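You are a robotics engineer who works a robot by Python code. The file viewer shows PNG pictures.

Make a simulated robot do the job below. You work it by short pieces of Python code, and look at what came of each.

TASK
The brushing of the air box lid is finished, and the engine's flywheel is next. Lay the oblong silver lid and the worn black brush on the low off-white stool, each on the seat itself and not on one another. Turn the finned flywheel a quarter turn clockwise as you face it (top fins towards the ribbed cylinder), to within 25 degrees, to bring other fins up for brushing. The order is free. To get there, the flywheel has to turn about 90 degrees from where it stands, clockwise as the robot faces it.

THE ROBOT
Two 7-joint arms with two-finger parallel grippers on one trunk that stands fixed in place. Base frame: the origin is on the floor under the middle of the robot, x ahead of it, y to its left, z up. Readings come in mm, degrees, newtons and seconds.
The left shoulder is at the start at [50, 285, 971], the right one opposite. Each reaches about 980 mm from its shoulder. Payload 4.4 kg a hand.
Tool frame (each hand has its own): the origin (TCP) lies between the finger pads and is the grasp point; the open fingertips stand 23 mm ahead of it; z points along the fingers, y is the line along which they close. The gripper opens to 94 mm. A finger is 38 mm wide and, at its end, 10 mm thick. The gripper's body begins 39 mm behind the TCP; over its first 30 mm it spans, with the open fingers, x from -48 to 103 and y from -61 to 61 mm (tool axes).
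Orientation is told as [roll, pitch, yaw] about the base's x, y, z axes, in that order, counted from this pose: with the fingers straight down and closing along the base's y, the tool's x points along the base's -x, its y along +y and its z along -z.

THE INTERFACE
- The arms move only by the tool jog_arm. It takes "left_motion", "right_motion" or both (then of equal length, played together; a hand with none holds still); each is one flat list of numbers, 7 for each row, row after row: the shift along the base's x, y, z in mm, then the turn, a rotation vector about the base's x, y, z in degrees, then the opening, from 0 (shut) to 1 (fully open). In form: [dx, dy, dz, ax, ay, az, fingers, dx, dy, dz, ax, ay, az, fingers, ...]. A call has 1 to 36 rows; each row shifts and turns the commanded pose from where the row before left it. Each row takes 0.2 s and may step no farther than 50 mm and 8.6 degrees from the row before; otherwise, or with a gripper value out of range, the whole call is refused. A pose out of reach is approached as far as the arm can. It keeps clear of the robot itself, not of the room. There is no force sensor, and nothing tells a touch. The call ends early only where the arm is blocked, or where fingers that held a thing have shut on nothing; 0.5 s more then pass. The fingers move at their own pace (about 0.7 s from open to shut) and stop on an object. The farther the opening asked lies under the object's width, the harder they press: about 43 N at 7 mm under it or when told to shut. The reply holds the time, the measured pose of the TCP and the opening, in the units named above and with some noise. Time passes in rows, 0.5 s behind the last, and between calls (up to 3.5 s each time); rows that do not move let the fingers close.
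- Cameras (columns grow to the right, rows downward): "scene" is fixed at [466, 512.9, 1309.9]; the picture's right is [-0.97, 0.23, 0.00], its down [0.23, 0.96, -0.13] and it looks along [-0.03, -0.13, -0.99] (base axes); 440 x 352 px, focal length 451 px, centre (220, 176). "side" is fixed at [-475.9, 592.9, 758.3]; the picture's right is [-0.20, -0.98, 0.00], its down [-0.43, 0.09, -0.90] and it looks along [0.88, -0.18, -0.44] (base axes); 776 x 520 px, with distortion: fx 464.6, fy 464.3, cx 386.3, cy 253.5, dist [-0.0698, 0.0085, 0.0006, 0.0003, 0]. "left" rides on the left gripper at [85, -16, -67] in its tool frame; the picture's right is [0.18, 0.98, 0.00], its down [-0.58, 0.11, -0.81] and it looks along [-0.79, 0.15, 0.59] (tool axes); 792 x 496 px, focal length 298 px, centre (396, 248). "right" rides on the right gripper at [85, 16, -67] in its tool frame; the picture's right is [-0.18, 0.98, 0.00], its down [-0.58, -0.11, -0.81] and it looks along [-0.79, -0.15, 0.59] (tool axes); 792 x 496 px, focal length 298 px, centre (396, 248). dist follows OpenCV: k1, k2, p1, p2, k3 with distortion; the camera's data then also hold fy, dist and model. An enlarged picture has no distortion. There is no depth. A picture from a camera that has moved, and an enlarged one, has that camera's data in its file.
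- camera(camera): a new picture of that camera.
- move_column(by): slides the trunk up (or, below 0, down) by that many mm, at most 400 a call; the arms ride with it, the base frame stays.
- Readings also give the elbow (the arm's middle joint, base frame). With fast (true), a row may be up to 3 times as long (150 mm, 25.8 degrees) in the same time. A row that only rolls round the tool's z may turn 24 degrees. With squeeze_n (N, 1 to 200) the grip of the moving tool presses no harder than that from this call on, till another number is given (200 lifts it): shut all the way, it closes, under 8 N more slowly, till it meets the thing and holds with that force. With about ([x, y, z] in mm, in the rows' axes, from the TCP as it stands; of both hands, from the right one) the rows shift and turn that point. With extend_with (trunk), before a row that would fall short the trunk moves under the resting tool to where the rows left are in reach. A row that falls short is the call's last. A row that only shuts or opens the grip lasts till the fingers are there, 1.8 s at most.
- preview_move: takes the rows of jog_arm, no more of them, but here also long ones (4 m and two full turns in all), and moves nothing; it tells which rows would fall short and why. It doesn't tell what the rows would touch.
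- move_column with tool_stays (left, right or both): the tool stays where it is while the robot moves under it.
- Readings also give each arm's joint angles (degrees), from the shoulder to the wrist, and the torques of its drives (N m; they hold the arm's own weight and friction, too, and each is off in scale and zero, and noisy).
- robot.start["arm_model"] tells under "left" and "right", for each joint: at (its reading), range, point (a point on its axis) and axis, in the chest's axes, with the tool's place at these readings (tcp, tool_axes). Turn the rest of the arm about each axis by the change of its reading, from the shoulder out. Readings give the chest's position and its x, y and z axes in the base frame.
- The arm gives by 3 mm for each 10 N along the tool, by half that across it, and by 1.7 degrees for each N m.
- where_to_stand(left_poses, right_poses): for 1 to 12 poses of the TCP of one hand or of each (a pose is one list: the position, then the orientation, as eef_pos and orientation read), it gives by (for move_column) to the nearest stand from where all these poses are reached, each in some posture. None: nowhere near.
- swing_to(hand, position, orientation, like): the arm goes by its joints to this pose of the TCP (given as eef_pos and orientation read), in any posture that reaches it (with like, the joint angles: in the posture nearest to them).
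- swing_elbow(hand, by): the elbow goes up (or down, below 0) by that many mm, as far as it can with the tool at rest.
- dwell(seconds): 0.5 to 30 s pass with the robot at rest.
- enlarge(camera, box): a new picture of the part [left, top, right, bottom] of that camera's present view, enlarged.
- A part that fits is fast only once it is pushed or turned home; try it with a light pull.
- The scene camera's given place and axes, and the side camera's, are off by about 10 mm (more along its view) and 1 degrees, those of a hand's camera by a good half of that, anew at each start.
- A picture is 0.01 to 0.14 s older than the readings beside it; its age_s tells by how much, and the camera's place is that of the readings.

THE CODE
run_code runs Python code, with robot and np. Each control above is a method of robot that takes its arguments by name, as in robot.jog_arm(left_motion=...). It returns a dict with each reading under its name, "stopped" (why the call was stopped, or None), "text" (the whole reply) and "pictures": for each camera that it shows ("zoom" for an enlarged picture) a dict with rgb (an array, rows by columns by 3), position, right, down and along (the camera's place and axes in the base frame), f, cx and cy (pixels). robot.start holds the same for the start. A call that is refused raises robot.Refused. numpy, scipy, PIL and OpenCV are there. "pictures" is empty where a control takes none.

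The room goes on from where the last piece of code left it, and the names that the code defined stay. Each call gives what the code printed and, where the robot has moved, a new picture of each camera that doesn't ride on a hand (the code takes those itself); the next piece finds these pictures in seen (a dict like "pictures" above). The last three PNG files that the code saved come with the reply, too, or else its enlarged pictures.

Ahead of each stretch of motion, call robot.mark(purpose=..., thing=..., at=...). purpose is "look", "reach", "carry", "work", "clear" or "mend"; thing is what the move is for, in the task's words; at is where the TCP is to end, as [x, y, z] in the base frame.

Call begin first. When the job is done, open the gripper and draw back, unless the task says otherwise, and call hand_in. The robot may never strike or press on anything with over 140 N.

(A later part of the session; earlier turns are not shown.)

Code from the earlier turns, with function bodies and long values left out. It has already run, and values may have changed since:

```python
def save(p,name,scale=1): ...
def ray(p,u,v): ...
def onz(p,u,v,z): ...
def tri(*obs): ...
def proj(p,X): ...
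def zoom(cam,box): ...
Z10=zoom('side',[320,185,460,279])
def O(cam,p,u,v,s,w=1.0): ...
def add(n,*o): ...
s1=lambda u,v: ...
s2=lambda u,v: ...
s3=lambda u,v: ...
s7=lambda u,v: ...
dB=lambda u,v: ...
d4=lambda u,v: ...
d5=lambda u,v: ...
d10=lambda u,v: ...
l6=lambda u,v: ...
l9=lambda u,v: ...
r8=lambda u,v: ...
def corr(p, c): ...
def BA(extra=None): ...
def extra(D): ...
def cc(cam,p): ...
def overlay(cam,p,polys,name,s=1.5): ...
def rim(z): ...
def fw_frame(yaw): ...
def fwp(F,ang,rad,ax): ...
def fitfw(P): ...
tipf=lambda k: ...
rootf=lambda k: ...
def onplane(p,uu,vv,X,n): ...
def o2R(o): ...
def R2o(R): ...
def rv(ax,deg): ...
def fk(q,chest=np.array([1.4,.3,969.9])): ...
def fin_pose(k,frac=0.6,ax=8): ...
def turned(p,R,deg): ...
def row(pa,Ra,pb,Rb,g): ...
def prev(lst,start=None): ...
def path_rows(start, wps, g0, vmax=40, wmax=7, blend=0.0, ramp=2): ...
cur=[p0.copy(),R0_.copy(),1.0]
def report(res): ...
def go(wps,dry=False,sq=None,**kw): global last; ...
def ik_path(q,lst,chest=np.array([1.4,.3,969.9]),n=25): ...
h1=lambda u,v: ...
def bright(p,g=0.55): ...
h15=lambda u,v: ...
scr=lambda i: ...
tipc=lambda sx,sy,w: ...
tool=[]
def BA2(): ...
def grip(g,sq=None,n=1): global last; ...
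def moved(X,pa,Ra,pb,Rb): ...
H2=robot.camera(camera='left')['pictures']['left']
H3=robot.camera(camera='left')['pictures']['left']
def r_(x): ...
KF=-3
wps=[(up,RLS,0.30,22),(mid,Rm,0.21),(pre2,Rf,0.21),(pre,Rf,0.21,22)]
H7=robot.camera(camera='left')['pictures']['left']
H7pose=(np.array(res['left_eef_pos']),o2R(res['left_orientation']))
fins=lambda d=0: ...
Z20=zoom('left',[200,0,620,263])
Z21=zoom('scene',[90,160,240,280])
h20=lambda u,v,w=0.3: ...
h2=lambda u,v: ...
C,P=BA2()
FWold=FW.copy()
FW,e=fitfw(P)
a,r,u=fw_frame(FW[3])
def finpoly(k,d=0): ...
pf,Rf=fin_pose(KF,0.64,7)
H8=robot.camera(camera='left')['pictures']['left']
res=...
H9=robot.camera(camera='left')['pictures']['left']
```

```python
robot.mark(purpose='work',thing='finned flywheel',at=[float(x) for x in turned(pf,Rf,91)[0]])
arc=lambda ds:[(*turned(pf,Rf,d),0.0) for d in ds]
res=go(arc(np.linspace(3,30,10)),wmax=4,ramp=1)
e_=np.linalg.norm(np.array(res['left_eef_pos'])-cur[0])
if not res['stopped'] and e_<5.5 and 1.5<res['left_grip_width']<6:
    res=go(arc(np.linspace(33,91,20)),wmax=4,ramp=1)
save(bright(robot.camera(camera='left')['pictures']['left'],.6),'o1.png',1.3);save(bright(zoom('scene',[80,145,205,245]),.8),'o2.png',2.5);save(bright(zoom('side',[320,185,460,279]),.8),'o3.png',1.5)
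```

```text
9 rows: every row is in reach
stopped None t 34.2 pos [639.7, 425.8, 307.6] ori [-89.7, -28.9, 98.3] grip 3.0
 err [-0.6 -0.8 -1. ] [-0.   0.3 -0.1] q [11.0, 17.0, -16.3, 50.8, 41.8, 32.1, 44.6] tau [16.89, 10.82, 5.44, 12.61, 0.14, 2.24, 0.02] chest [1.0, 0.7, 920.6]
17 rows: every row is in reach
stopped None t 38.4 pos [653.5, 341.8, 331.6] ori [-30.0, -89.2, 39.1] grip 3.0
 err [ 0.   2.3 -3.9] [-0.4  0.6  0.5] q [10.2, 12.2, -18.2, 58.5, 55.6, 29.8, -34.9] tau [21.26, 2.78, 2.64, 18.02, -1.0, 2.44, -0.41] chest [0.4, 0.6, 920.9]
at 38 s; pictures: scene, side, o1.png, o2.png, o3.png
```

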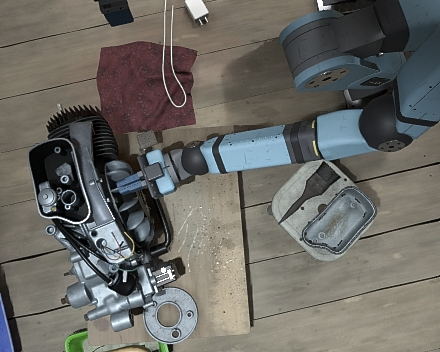

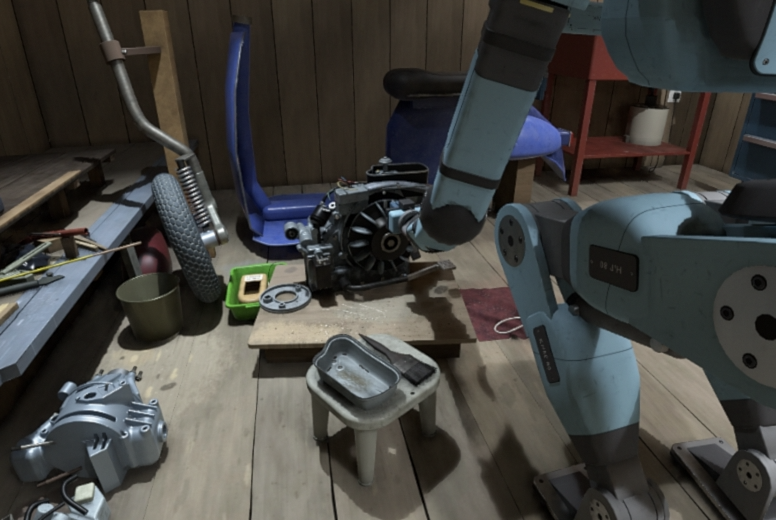

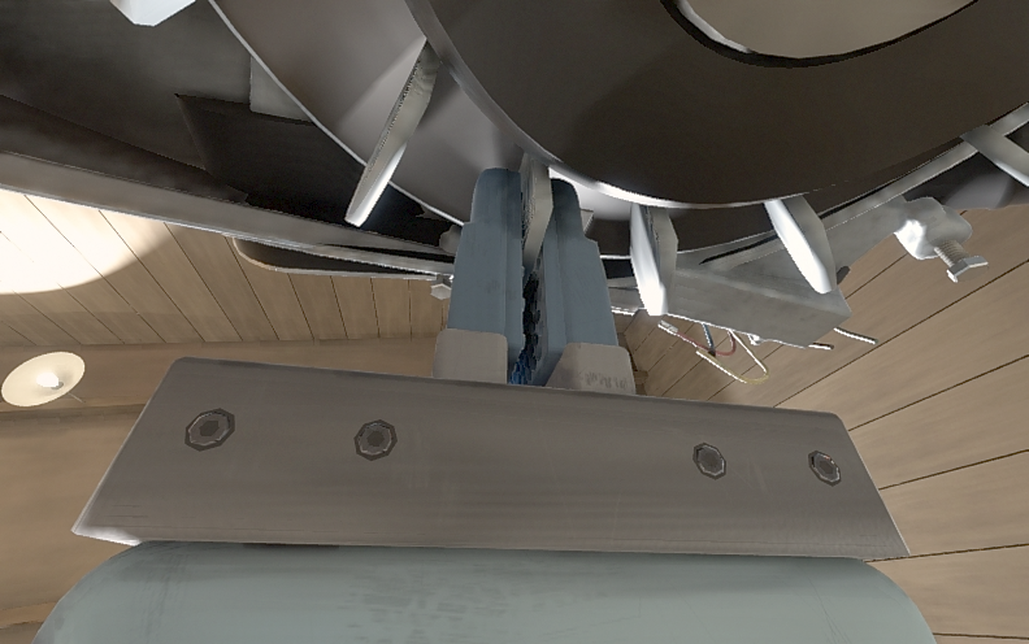

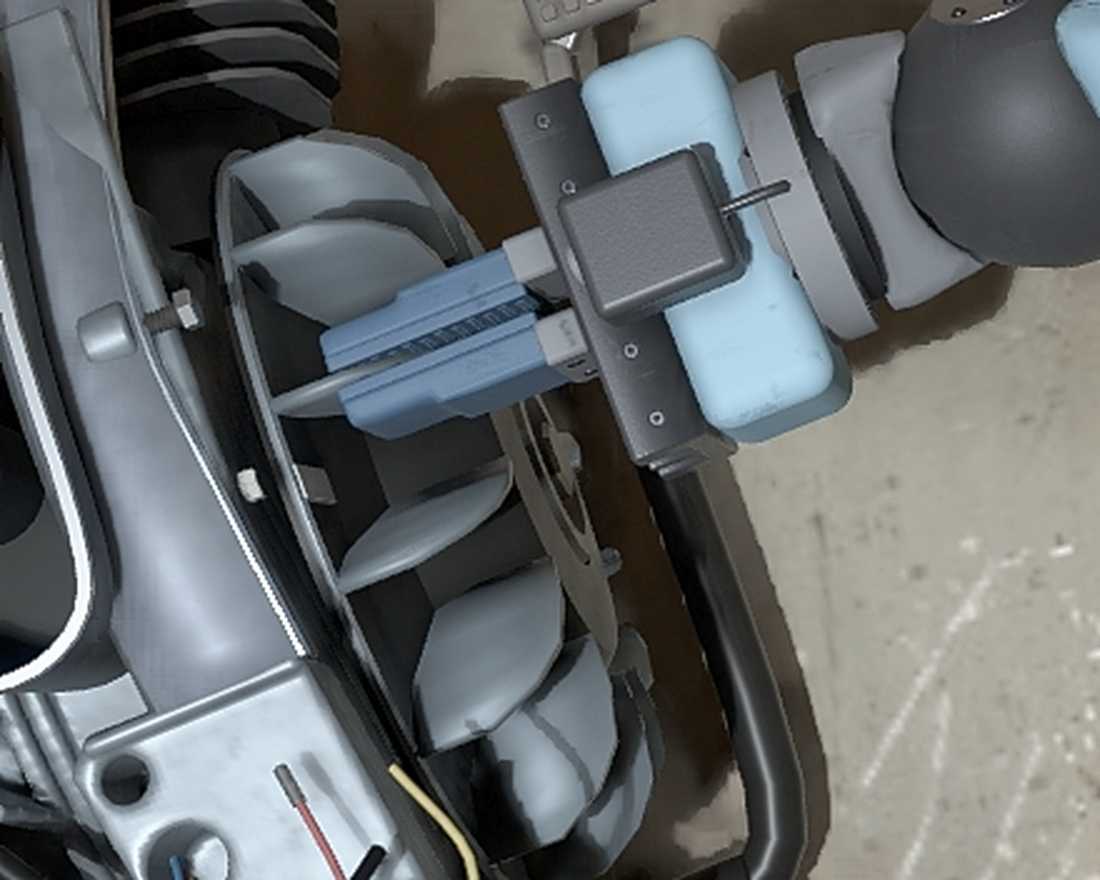

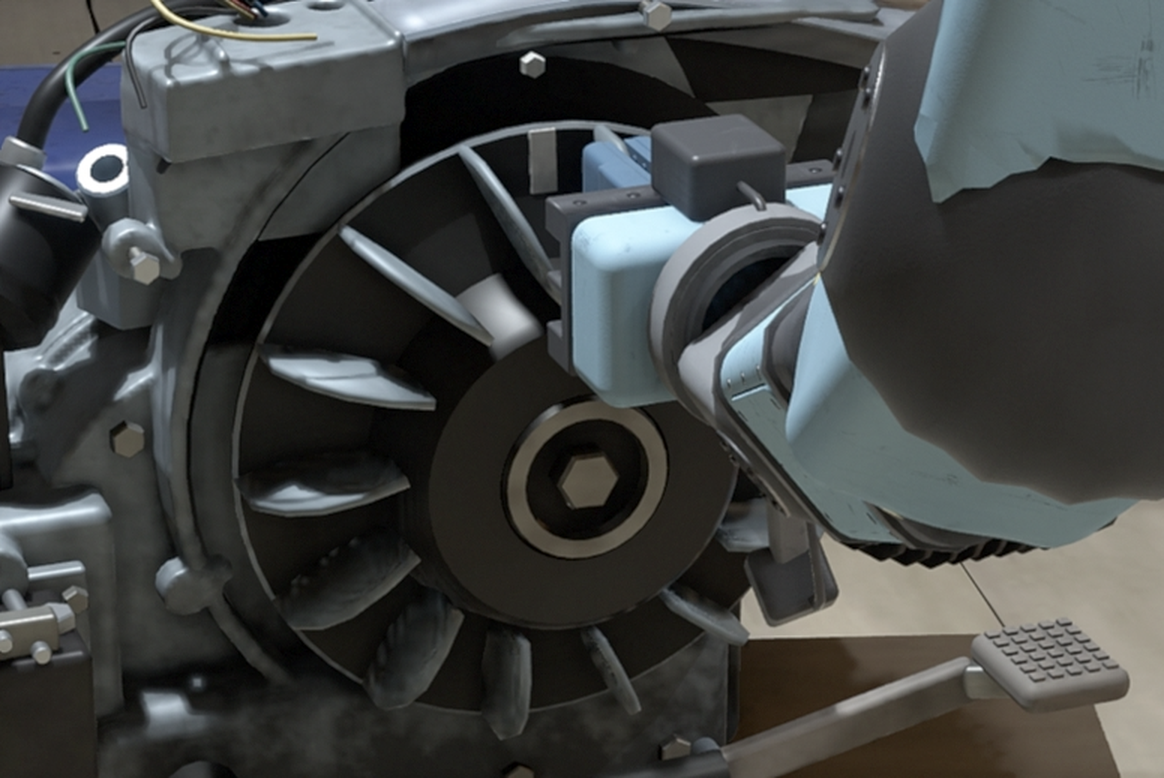

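```python
pe,Re=cur[0].copy(),cur[1].copy()
endp=pe-125*a+np.array([0,60,75])
robot.mark(purpose='clear',thing='finned flywheel',at=[float(x) for x in endp])
res=grip(0.21)
save(bright(robot.camera(camera='left')['pictures']['left'],.6),'o1.png',1.2);save(bright(zoom('side',[320,185,460,279]),.8),'o3.png',1.5)
wpsE=[(pe-55*a,Re,0.21,18),(endp,Re,1.0,30)]
go(wpsE,dry=True)
```

```text
stopped None t 39.0 pos [652.7, 338.2, 335.5] ori [-64.1, -89.8, 72.9] grip 20.0
 err [-0.8 -1.3  0. ] [-0.1  0.1  0.2] q [10.2, 12.5, -18.7, 58.6, 55.1, 30.3, -34.4] tau [15.58, 3.96, 2.16, 11.01, -0.16, 0.94, -0.11] chest [0.1, 0.0, 921.7]
9 rows: every row is in reach
at 39 s; pictures: scene, side, o1.png, o3.png
```

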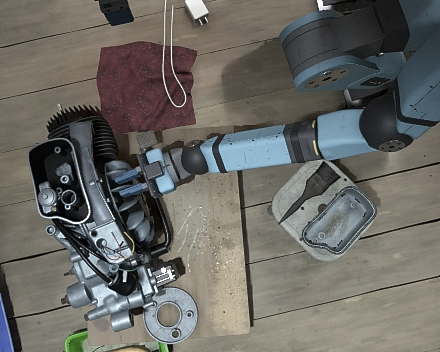

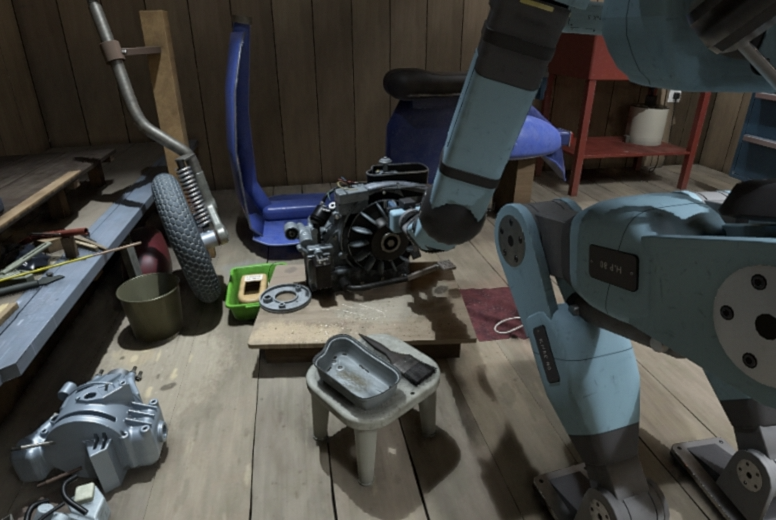

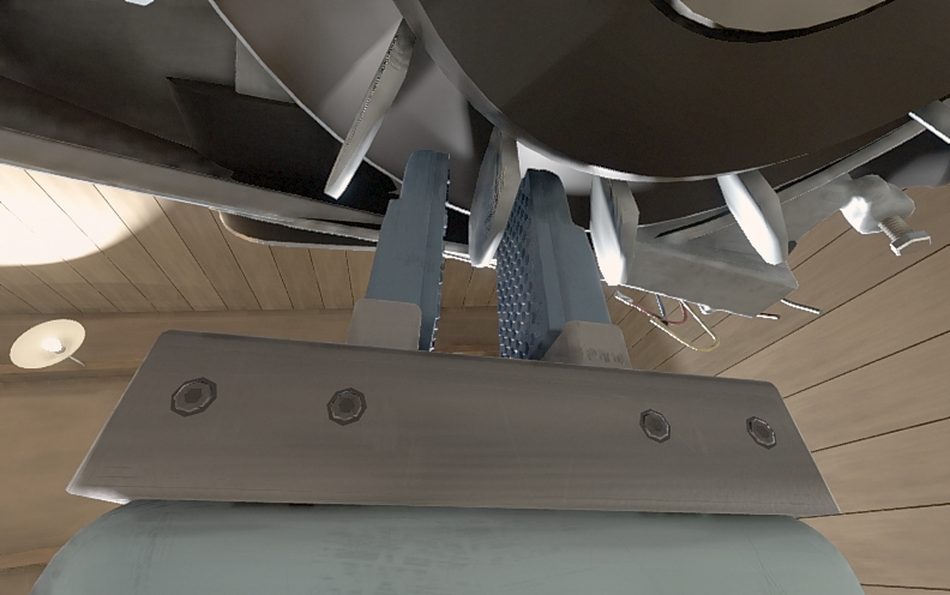

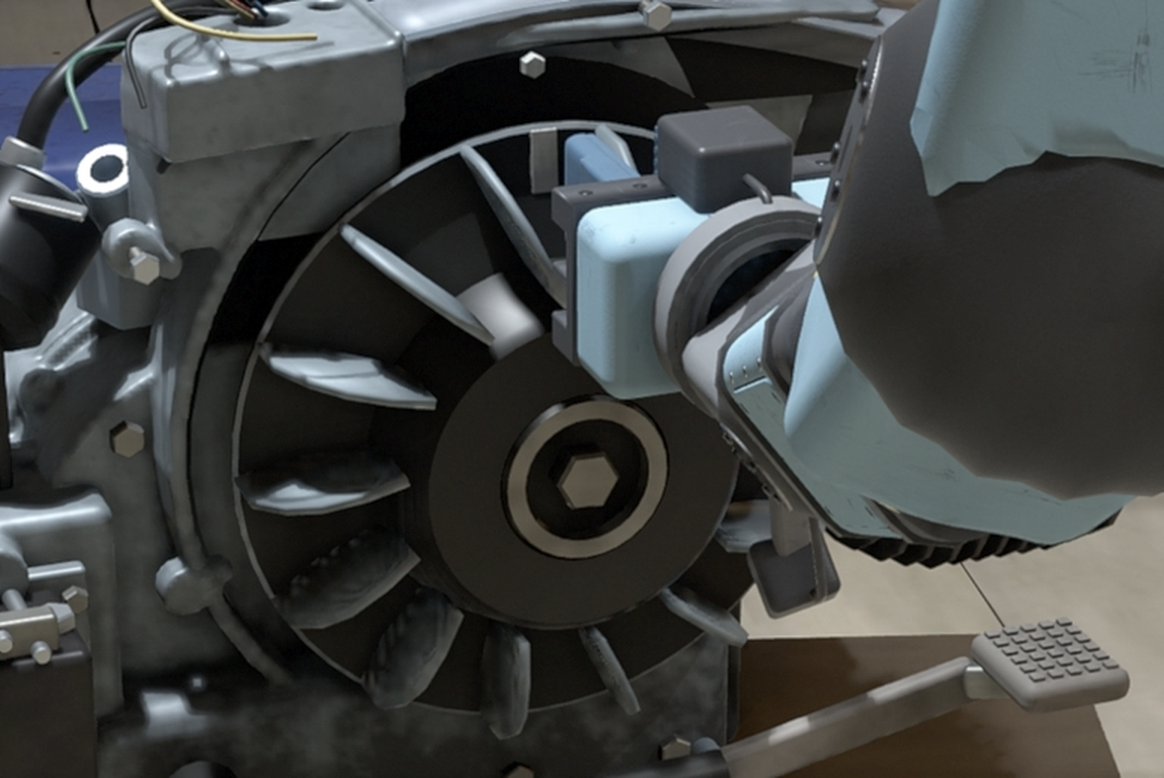

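```python
res=go(wpsE,sq=200)
ZF=zoom('scene',[80,145,205,245]);save(bright(ZF,.8),'o1.png',2.5)
save(bright(zoom('side',[280,305,450,419]),.8),'o2.png',1.4);save(zoom('scene',[255,155,395,267]),'o3.png',2)
```

```text
9 rows: every row is in reach
stopped None t 41.1 pos [528.9, 380.7, 411.3] ori [-105.4, -89.8, 113.9] grip 93.8
 err [-1.  -0.2  0.8] [-0.1 -0.1 -0.1] q [-11.4, 18.4, -9.5, 90.4, 69.6, 22.5, -50.9] tau [6.48, 5.73, 3.28, 11.96, -0.21, 0.71, -0.07] chest [0.0, -0.1, 921.4]
at 41 s; pictures: scene, side, o1.png, o2.png, o3.png
```

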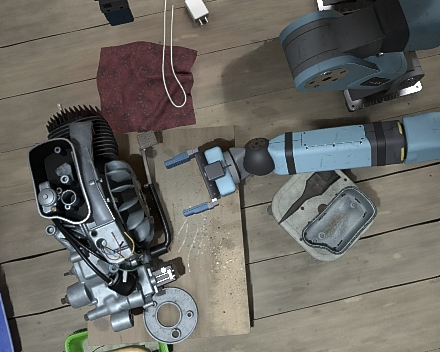

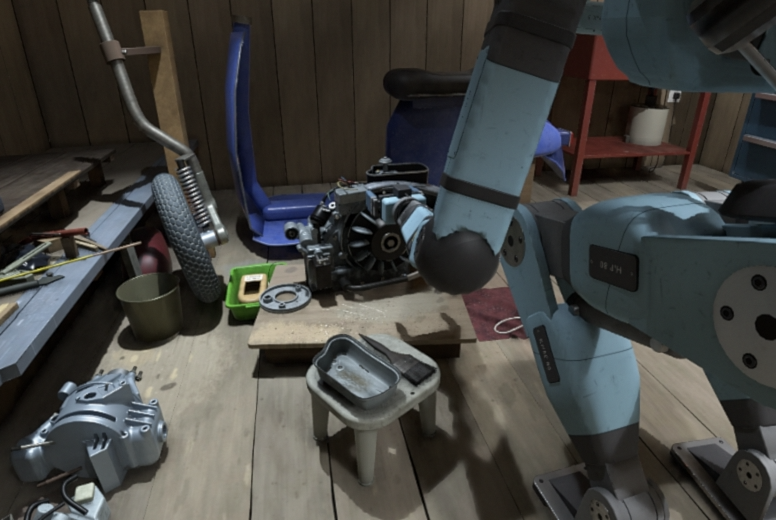

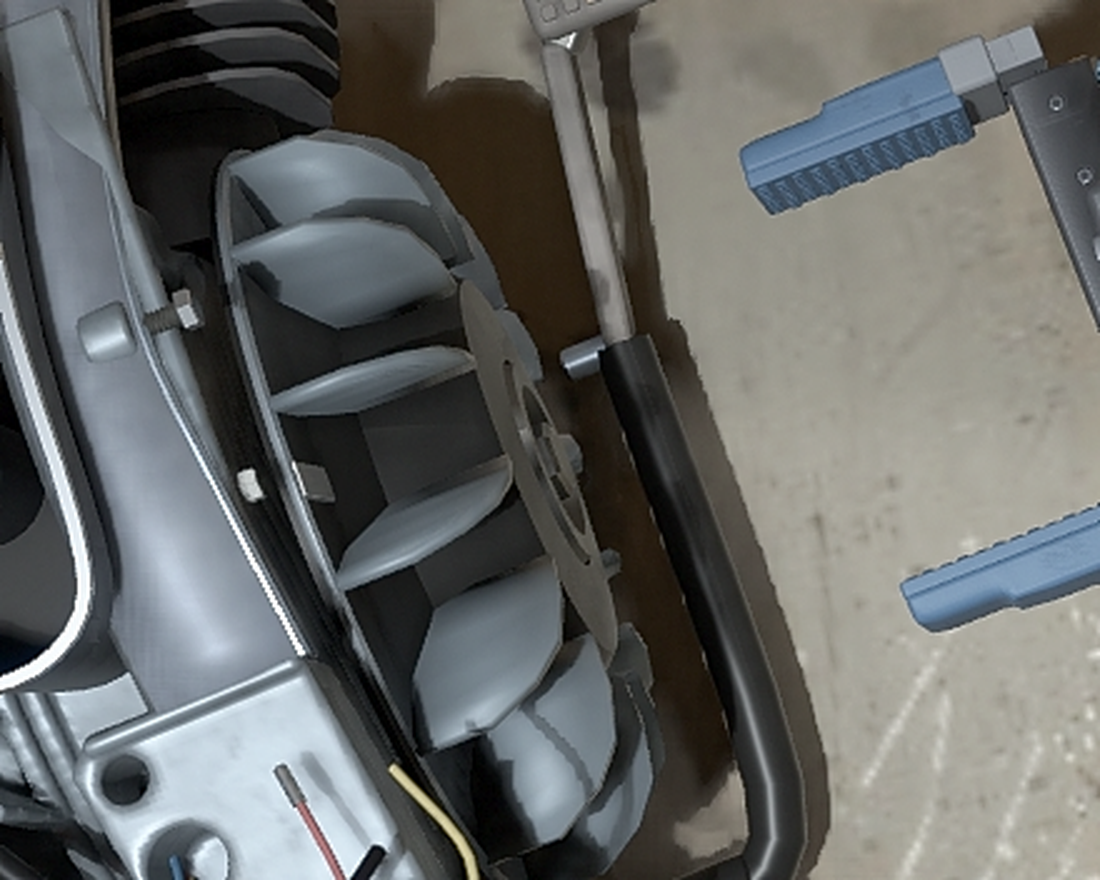

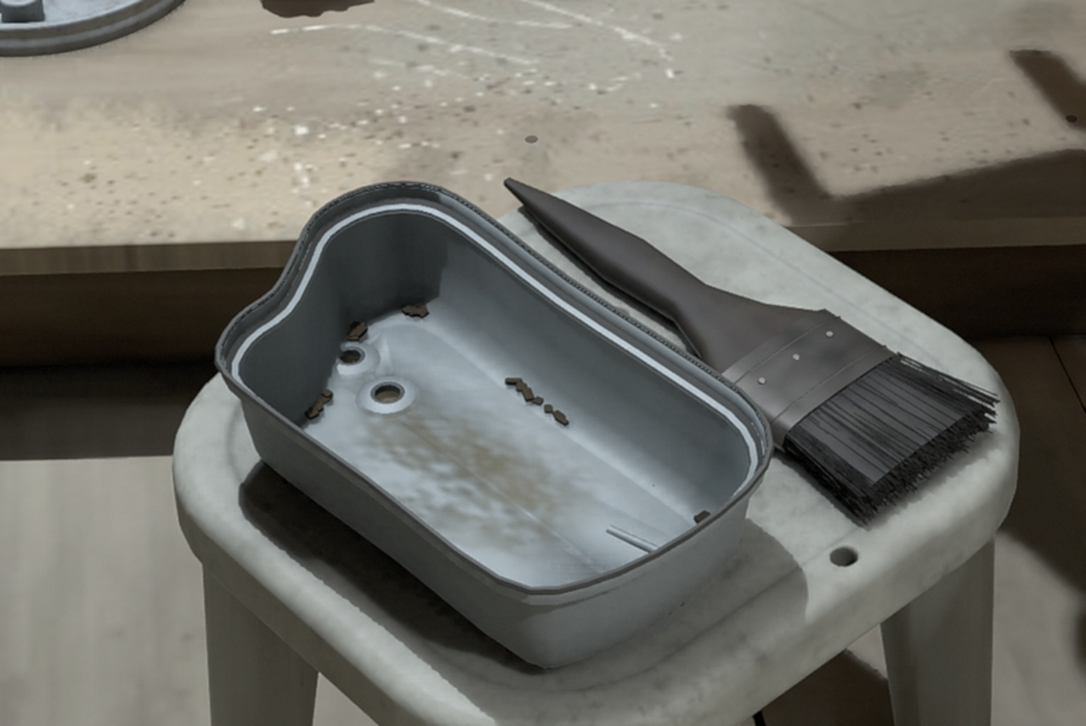

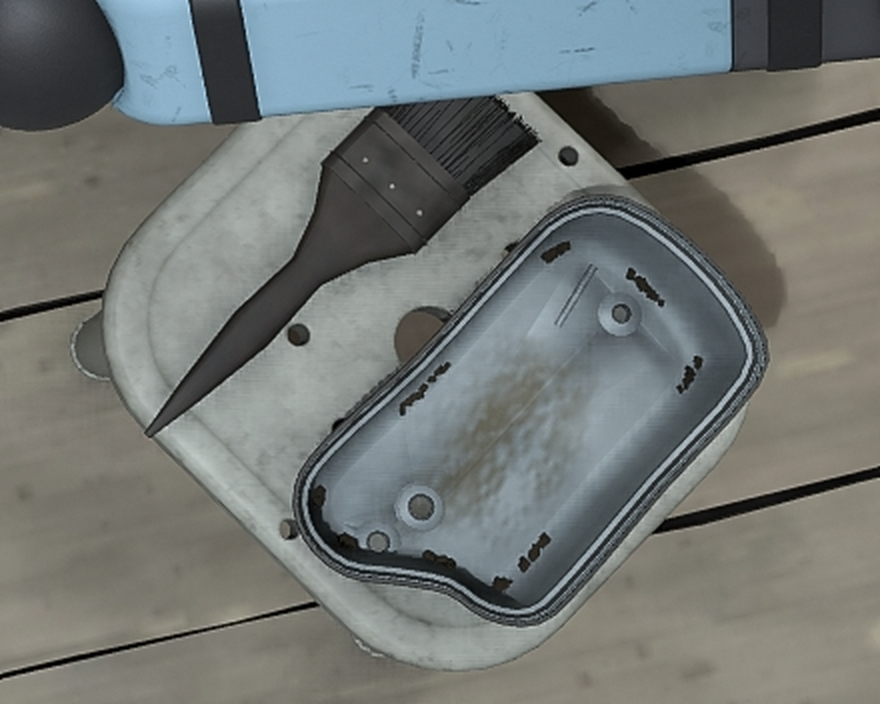

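```python
def ang(cam,p,uu,vv):
    X=onplane(cc(cam,p),uu,vv,FW[:3]+a*45,a)-FW[:3];return np.degrees(np.arctan2(X@r,X@u))
print('start',ang('side',Z10,270/1.5,471/1.5),'after release',ang('side',Z10,543/1.5,160/1.5))
X=onz(cc('scene',ZF),314/2.5,482/2.5,FW[2]+95)-FW[:3];print('now (scene)',np.degrees(np.arctan2(X@r,X@u)))
```

```text
start -90.81997026703763 after release -0.0985727890536701
now (scene) 0.11392446088853075
at 41 s; pictures: none, as the robot has not moved
```

Request:
hand_in()

```text
Handed in.
```

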